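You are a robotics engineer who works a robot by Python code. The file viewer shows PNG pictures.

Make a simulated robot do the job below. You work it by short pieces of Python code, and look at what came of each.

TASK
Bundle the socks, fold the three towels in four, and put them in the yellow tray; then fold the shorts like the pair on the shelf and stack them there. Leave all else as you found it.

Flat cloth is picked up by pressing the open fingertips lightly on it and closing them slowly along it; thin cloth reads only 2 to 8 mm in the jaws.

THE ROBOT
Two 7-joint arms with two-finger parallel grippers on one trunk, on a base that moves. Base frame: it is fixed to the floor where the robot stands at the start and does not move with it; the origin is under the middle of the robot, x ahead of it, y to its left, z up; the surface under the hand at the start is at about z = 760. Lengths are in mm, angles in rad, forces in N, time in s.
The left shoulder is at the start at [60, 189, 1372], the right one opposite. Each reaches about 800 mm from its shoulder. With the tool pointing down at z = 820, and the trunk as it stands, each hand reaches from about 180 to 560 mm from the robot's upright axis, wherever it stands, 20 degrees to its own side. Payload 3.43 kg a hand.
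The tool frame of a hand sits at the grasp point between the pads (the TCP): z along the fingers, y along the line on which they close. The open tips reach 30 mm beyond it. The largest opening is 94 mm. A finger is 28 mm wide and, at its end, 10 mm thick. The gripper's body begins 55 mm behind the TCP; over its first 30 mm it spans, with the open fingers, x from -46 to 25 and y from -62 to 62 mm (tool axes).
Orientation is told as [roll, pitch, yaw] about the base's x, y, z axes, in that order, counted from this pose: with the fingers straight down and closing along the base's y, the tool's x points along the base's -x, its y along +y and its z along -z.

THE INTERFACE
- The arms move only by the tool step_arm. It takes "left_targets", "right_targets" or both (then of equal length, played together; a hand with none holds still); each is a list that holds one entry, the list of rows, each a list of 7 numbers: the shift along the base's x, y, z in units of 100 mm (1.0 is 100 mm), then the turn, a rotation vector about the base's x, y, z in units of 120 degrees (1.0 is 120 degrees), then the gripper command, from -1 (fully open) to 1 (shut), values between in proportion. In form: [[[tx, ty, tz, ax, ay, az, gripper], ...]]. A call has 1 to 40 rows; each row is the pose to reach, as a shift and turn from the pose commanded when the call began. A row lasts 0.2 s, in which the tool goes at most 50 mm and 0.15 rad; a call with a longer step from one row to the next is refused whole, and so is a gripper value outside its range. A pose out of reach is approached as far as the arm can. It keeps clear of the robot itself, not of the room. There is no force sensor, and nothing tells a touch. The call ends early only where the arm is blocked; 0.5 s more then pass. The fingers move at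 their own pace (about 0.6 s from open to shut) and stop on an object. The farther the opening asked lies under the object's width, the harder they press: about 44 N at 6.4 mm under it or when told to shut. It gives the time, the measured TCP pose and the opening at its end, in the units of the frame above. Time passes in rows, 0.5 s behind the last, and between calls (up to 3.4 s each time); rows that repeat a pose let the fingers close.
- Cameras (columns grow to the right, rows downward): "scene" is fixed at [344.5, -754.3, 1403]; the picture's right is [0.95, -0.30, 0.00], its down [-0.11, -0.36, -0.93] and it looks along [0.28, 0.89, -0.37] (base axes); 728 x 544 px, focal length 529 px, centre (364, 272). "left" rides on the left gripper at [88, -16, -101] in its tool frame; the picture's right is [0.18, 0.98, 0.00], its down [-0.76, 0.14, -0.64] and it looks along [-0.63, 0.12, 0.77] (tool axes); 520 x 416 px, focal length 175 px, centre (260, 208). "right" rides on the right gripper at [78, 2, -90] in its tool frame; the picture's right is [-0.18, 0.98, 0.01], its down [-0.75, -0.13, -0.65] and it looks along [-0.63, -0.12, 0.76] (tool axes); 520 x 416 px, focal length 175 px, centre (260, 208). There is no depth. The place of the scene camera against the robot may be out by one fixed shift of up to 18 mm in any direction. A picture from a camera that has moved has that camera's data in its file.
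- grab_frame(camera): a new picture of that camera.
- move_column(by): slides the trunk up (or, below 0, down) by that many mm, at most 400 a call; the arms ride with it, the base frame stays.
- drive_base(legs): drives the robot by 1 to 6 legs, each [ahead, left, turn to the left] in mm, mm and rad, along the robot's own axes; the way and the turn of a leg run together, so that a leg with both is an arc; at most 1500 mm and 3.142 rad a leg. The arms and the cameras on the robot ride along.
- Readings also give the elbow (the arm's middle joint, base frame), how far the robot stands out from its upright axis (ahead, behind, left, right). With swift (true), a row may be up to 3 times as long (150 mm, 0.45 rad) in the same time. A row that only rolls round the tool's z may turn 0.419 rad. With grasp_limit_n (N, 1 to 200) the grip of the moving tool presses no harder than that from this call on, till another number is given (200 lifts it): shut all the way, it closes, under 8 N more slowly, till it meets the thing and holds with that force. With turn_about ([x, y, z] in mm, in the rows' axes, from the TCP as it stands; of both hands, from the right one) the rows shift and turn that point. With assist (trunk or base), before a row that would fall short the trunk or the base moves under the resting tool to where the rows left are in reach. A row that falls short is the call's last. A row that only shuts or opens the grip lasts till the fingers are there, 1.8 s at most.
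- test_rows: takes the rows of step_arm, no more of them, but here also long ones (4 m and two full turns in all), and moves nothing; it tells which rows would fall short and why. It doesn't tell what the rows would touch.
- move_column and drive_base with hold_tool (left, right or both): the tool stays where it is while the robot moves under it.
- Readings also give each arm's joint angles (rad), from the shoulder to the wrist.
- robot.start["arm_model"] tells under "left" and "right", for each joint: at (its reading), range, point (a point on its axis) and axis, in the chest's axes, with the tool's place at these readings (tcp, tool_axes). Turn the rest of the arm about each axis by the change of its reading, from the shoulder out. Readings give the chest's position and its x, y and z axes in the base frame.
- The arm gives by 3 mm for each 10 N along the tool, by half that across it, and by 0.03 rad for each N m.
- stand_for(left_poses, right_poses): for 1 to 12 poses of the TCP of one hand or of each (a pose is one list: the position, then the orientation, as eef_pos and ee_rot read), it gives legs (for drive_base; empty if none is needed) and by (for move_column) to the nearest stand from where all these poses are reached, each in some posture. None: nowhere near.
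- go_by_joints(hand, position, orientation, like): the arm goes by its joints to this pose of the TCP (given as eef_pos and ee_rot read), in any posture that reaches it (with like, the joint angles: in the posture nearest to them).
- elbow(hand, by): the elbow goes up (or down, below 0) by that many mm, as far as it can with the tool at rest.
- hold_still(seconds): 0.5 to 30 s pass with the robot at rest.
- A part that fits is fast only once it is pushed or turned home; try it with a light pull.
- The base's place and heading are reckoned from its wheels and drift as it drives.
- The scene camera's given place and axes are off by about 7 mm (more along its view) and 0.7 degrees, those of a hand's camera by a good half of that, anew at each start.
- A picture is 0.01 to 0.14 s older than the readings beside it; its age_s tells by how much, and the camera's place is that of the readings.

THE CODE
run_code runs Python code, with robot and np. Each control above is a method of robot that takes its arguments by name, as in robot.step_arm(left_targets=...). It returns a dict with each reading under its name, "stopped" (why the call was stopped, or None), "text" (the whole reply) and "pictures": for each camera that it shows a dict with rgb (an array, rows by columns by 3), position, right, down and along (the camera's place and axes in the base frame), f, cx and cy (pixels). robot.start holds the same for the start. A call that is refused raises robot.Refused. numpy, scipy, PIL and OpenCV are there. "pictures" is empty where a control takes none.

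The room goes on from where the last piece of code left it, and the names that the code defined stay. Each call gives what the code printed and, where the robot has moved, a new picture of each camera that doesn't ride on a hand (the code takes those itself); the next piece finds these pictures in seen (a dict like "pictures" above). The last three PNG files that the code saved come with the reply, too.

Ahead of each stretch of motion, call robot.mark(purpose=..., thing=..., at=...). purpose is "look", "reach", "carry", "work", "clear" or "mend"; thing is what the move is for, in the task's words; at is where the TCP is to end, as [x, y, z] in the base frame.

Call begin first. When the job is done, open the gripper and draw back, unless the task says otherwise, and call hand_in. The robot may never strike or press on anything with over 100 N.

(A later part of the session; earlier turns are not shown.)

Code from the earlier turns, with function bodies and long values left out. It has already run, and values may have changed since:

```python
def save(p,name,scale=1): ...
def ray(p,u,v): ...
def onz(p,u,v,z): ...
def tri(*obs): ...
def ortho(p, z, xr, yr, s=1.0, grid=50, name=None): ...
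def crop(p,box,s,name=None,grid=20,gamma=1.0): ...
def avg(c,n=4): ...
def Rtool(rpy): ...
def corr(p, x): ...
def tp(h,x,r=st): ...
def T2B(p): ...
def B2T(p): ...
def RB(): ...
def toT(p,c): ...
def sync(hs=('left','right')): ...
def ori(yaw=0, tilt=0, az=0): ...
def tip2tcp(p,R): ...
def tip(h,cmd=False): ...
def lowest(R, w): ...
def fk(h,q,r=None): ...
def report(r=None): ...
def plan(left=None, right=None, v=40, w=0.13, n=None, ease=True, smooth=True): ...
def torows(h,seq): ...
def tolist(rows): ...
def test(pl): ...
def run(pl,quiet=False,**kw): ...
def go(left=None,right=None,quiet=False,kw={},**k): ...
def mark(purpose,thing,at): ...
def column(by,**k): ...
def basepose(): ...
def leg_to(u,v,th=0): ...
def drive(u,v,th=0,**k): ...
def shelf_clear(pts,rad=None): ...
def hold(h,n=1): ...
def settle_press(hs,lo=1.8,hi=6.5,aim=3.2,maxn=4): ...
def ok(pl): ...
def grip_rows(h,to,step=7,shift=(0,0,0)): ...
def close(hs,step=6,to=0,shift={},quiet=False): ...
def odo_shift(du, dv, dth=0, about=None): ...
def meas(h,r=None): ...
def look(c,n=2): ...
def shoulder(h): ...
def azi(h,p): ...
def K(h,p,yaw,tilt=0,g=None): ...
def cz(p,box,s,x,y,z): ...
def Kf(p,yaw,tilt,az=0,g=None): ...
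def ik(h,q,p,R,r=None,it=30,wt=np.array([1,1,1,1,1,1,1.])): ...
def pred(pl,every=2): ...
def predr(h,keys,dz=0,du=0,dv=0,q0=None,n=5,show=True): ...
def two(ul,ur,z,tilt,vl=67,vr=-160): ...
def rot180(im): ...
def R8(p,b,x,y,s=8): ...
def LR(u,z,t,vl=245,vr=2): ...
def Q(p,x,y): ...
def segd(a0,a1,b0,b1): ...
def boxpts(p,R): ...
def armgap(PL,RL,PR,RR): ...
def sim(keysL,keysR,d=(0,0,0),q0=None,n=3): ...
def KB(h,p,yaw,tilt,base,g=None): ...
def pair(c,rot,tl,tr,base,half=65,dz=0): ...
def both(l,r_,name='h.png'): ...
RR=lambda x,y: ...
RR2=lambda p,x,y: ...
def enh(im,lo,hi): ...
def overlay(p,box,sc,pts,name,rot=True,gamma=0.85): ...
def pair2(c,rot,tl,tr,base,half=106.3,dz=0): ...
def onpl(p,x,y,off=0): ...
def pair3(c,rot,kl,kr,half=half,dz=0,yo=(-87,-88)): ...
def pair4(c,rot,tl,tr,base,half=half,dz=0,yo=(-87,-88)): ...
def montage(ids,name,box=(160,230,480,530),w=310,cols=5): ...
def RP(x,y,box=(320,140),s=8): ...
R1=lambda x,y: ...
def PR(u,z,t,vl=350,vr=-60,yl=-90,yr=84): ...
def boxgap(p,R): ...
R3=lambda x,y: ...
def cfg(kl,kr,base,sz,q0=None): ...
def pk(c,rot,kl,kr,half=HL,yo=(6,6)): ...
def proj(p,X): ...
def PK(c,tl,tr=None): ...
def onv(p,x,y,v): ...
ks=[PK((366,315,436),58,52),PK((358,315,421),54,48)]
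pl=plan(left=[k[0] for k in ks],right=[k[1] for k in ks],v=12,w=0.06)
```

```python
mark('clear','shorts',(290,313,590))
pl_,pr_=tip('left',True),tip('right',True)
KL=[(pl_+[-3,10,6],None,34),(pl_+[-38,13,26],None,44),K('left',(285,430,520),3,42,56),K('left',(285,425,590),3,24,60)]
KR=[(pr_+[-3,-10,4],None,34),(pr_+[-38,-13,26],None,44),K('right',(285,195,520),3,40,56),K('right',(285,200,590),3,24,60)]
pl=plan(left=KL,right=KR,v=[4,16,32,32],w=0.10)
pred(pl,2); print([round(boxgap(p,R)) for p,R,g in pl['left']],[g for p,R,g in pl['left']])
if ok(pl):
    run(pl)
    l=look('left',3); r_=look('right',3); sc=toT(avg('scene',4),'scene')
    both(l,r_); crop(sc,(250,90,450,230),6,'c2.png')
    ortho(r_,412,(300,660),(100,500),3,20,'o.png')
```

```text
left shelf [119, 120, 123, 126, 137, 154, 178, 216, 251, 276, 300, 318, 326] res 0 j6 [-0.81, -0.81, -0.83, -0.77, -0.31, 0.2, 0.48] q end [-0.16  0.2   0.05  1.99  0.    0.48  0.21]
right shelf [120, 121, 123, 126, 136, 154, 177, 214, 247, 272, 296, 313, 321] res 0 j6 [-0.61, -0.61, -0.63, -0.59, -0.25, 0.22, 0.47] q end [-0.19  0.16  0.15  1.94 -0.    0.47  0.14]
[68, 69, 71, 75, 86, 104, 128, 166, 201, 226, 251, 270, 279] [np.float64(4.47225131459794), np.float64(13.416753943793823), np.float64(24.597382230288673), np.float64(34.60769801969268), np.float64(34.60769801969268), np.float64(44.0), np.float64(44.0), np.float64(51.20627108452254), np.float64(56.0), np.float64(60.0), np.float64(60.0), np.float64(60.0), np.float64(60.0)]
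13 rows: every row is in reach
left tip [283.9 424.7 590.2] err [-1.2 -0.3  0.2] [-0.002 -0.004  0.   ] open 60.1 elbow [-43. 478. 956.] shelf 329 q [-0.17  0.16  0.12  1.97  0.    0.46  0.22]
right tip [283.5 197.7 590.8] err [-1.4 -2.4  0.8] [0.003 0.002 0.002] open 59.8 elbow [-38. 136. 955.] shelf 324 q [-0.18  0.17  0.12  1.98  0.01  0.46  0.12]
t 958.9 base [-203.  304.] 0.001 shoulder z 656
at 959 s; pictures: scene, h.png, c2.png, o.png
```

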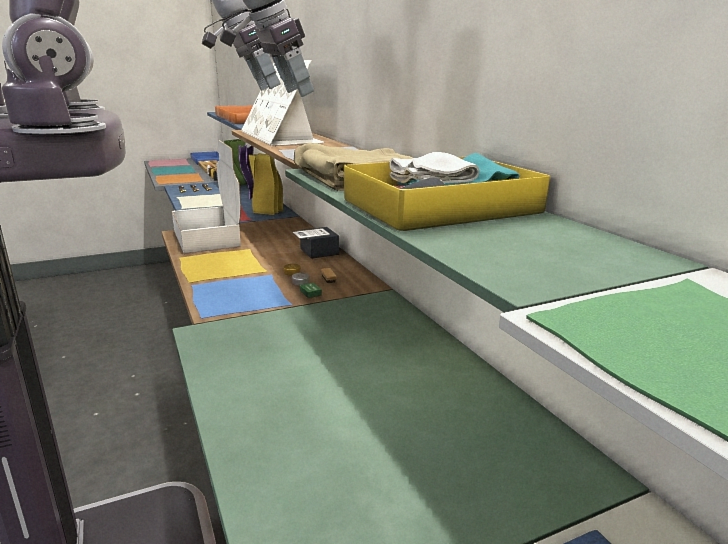

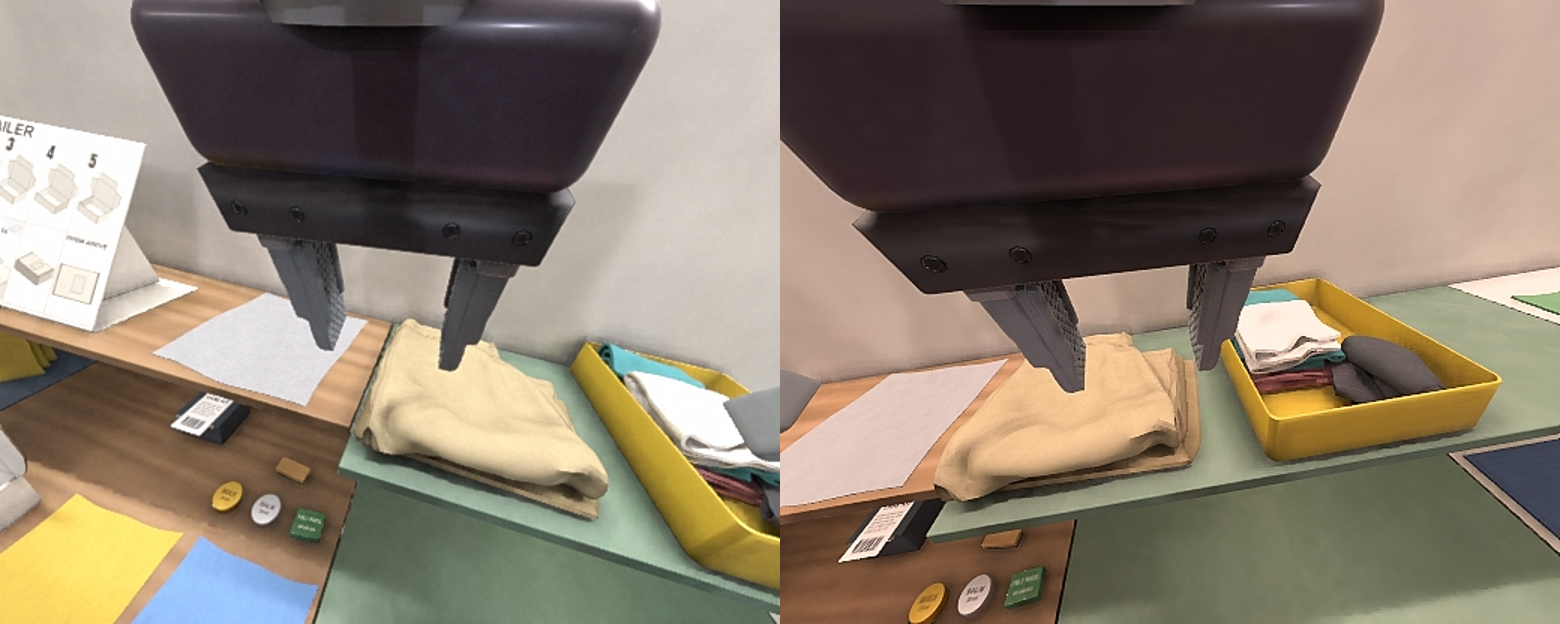

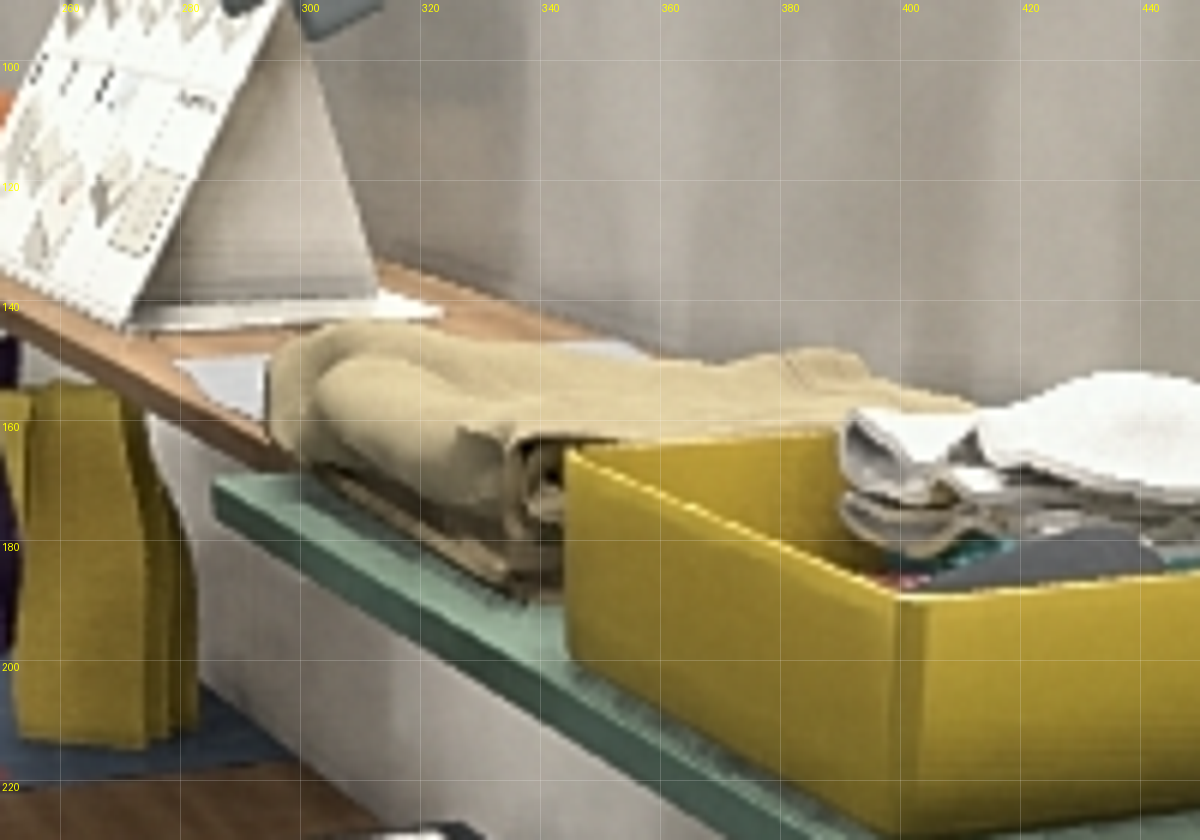

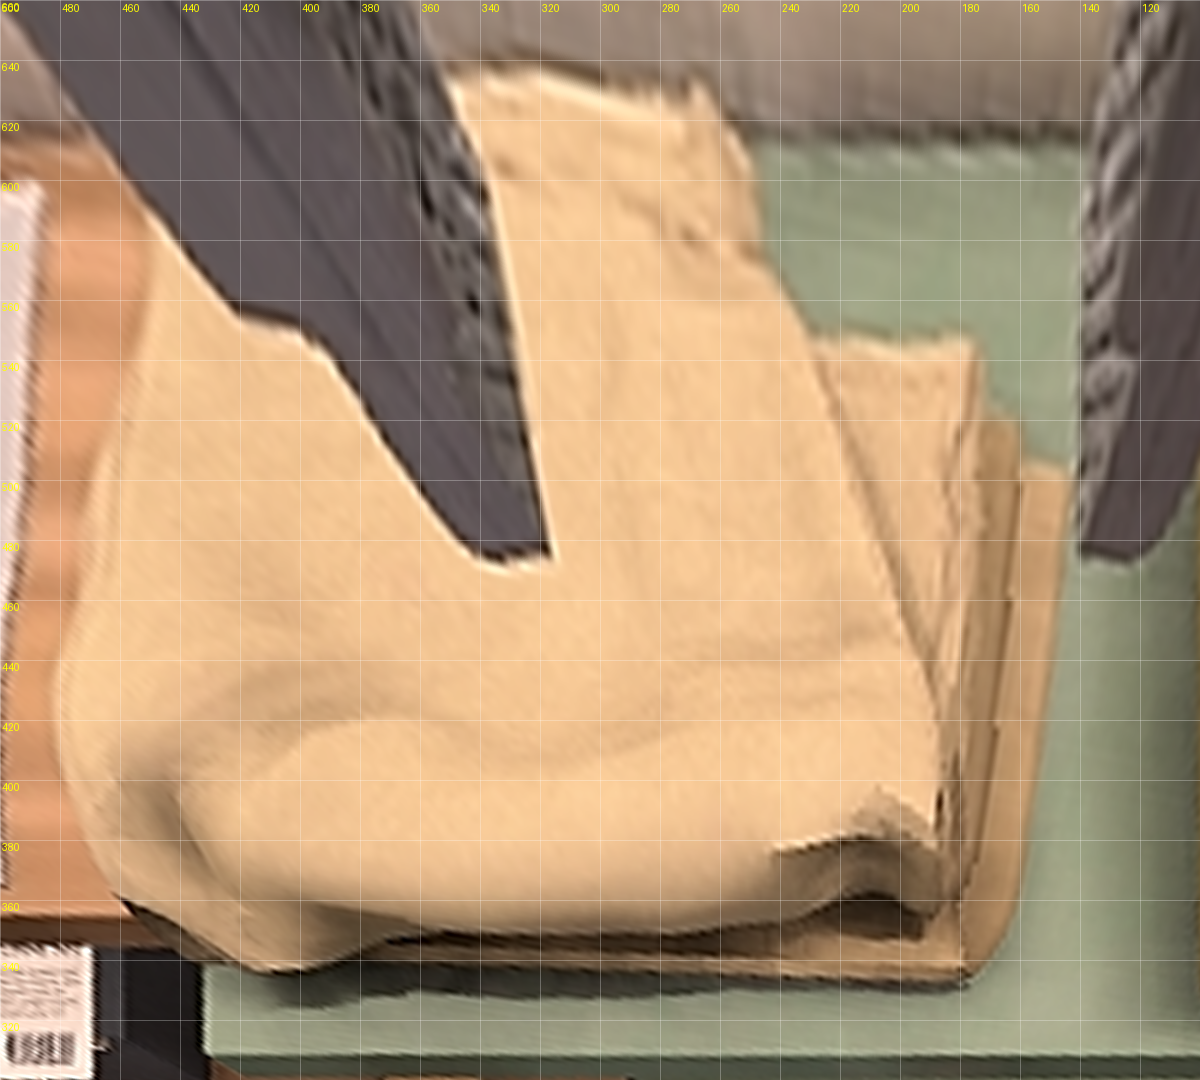

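```python
l=look('left',6); r_=look('right',6)
ortho(l,415,(300,660),(100,520),3,20,'o.png')
from PIL import Image
a=Image.fromarray(np.asarray(l['rgb']).astype(np.uint8)).rotate(180).crop((215,195,435,365)).resize((1100,850),Image.LANCZOS); a.save('c.png')
a=Image.fromarray(np.asarray(r_['rgb']).astype(np.uint8)).rotate(180).crop((90,170,500,350)).resize((1640,720),Image.LANCZOS); a.save('c2.png')
```

```text
at 959 s; pictures: o.png, c.png, c2.png
```

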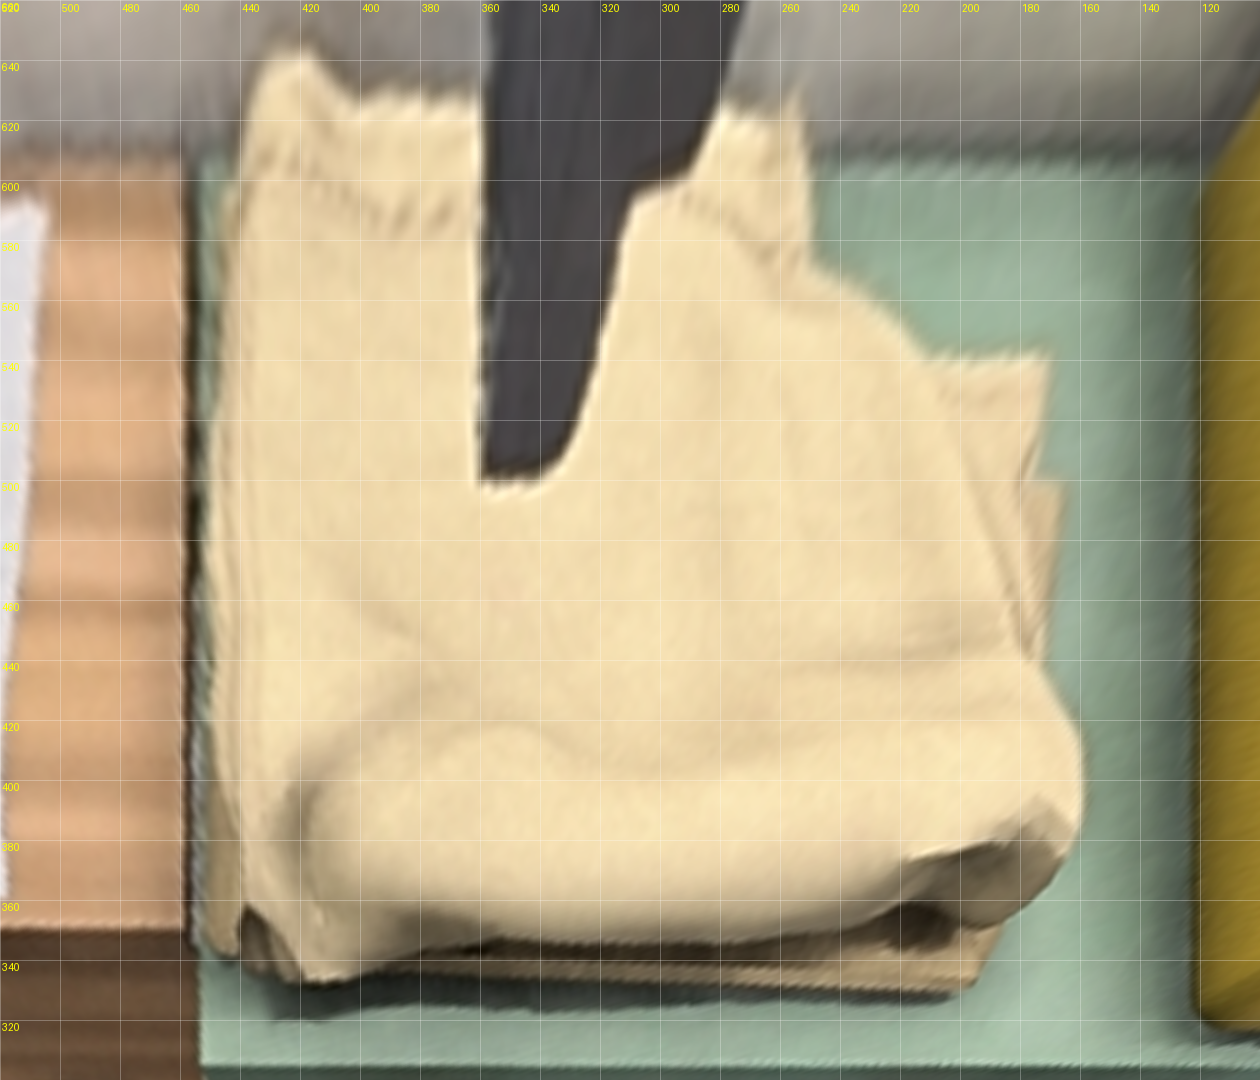

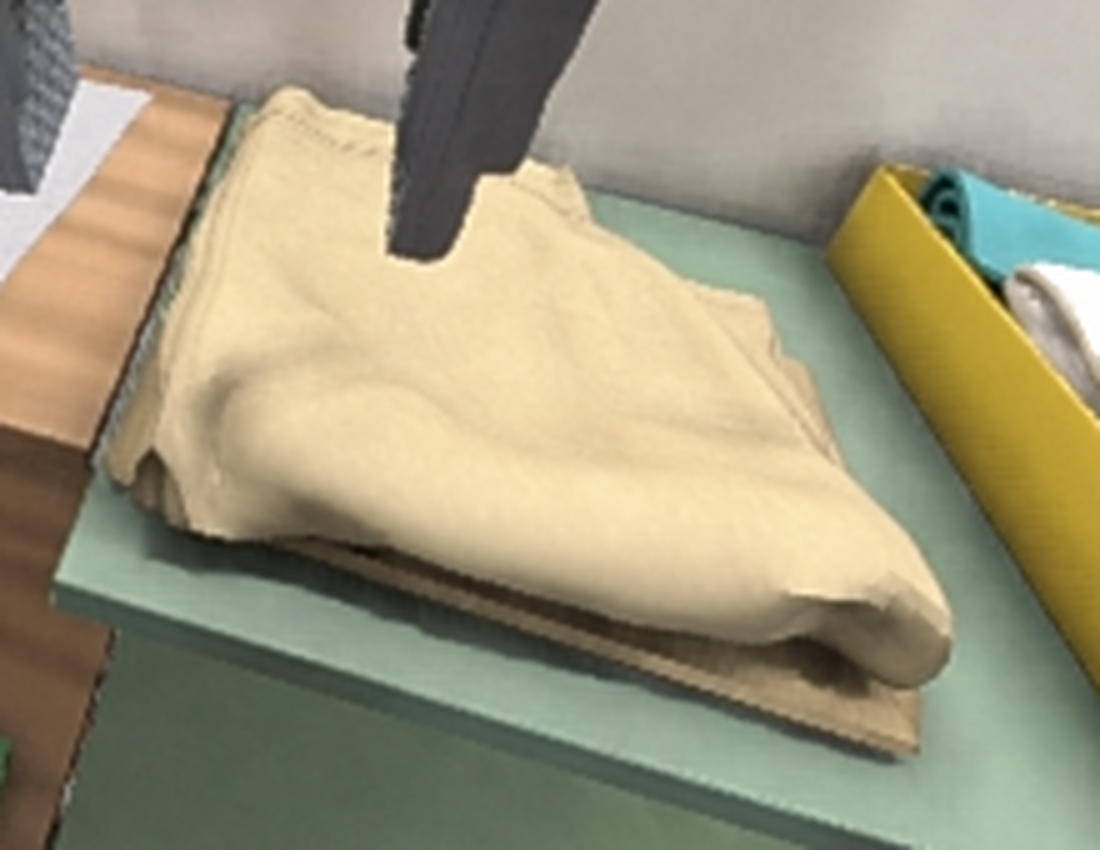

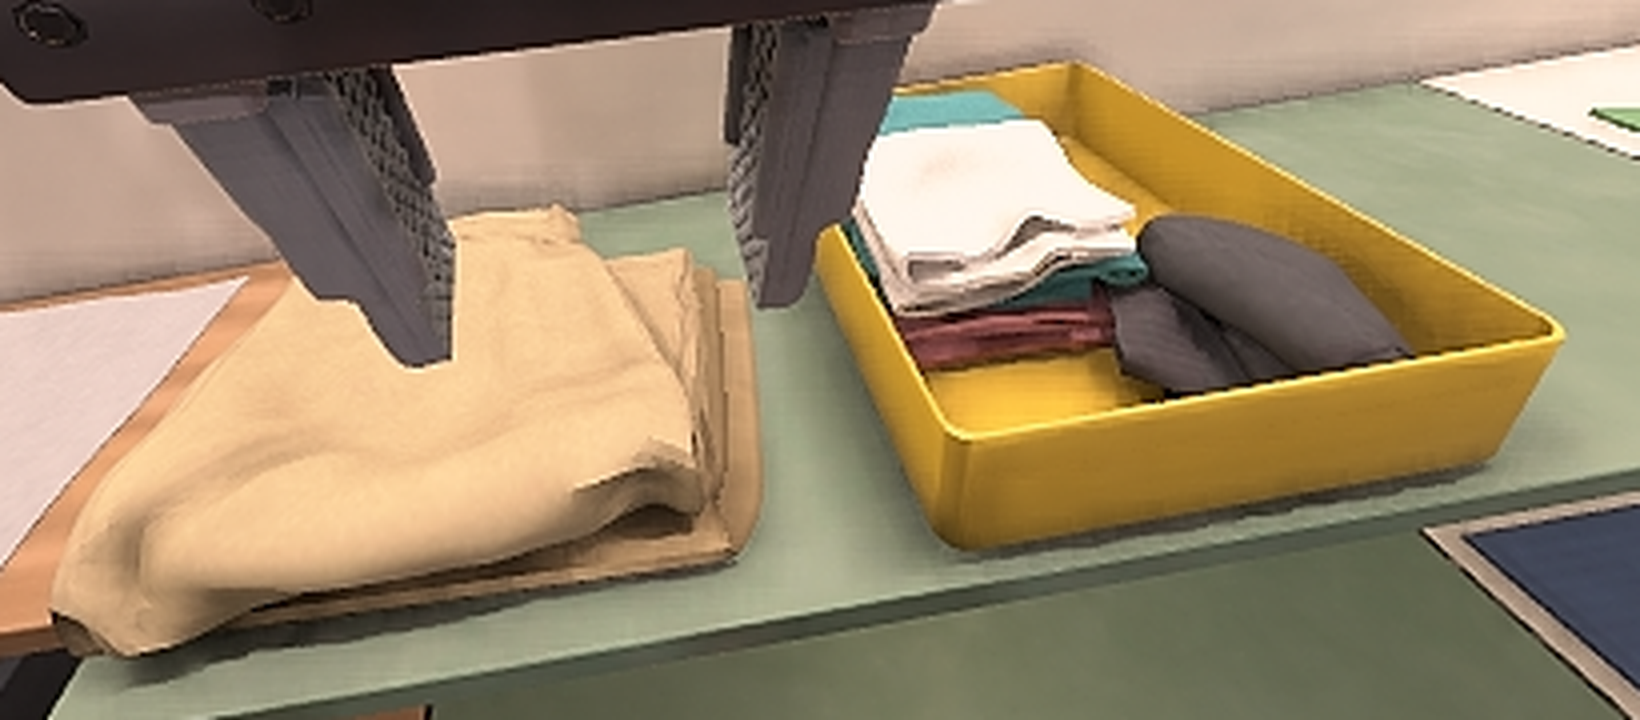

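```python
s0=np.asarray(robot.start['pictures']['scene']['rgb']).astype(np.uint8)
s1=np.asarray(avg('scene',4)['rgb']).astype(np.uint8)
W=Image.new('RGB',(1456,544)); W.paste(Image.fromarray(s0),(0,0)); W.paste(Image.fromarray(s1),(728,0)); W.save('cmp.png')
import cv2
a=cv2.GaussianBlur(s0.astype(np.float32),(0,0),1.2); b=cv2.GaussianBlur(s1.astype(np.float32),(0,0),1.2)
d=np.clip(np.abs(a-b*np.median(a/np.maximum(b,1))).max(2)*4,0,255).astype(np.uint8)
Image.fromarray(d).resize((1456,1088)).save('d.png')
report()
```

```text
left tip [283.9 424.7 590.2] err [-1.2 -0.3  0.2] [-0.002 -0.004  0.   ] open 60.1 elbow [-43. 478. 956.] shelf 329 q [-0.17  0.16  0.12  1.97  0.    0.46  0.22]
right tip [283.5 197.7 590.8] err [-1.4 -2.4  0.8] [0.003 0.002 0.002] open 59.8 elbow [-38. 136. 955.] shelf 324 q [-0.18  0.17  0.12  1.98  0.01  0.46  0.12]
t 958.9 base [-203.  304.] 0.001 shoulder z 656
at 959 s; pictures: cmp.png, d.png
```

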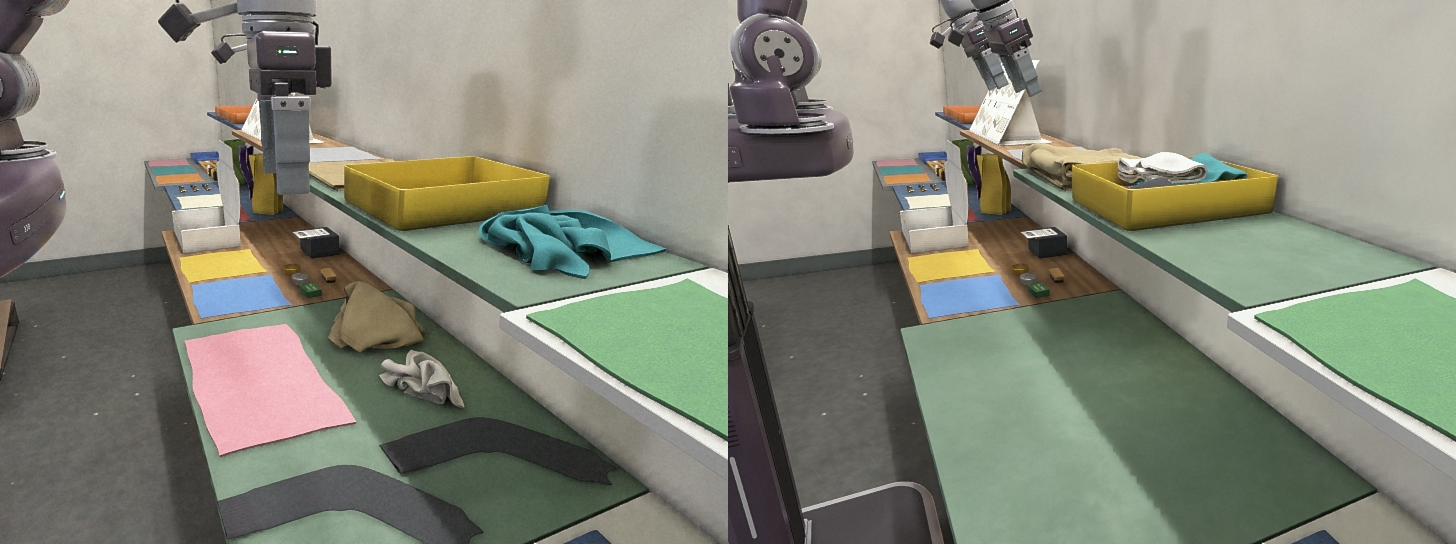

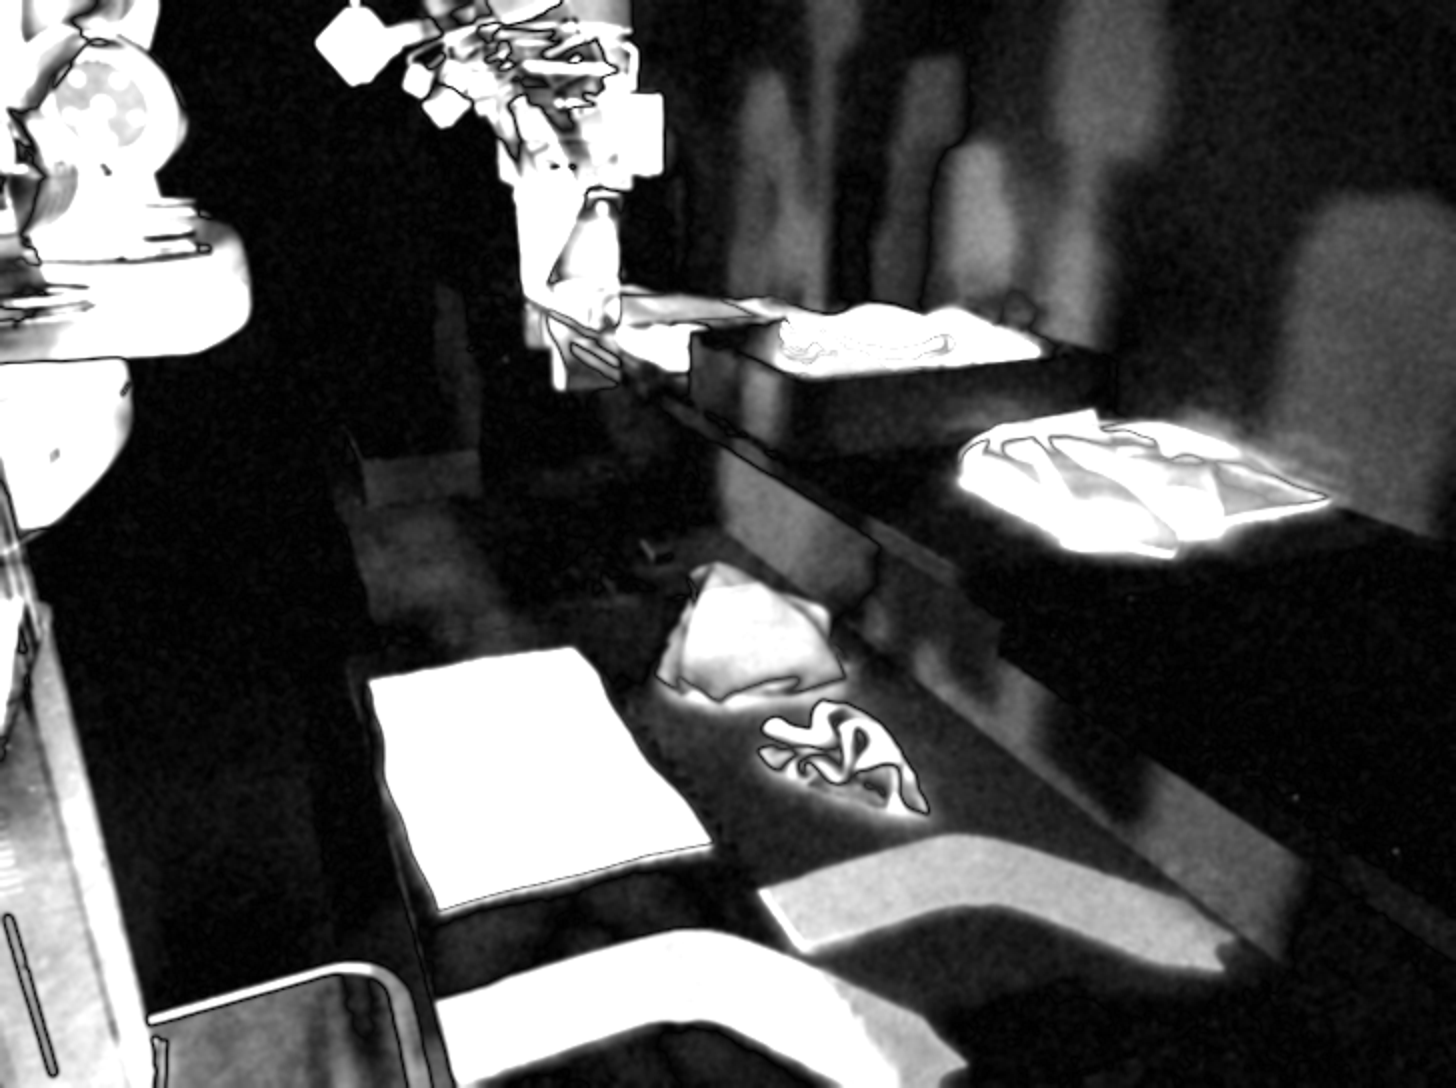

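Request:
hand_in()

```text
Handed in.
```

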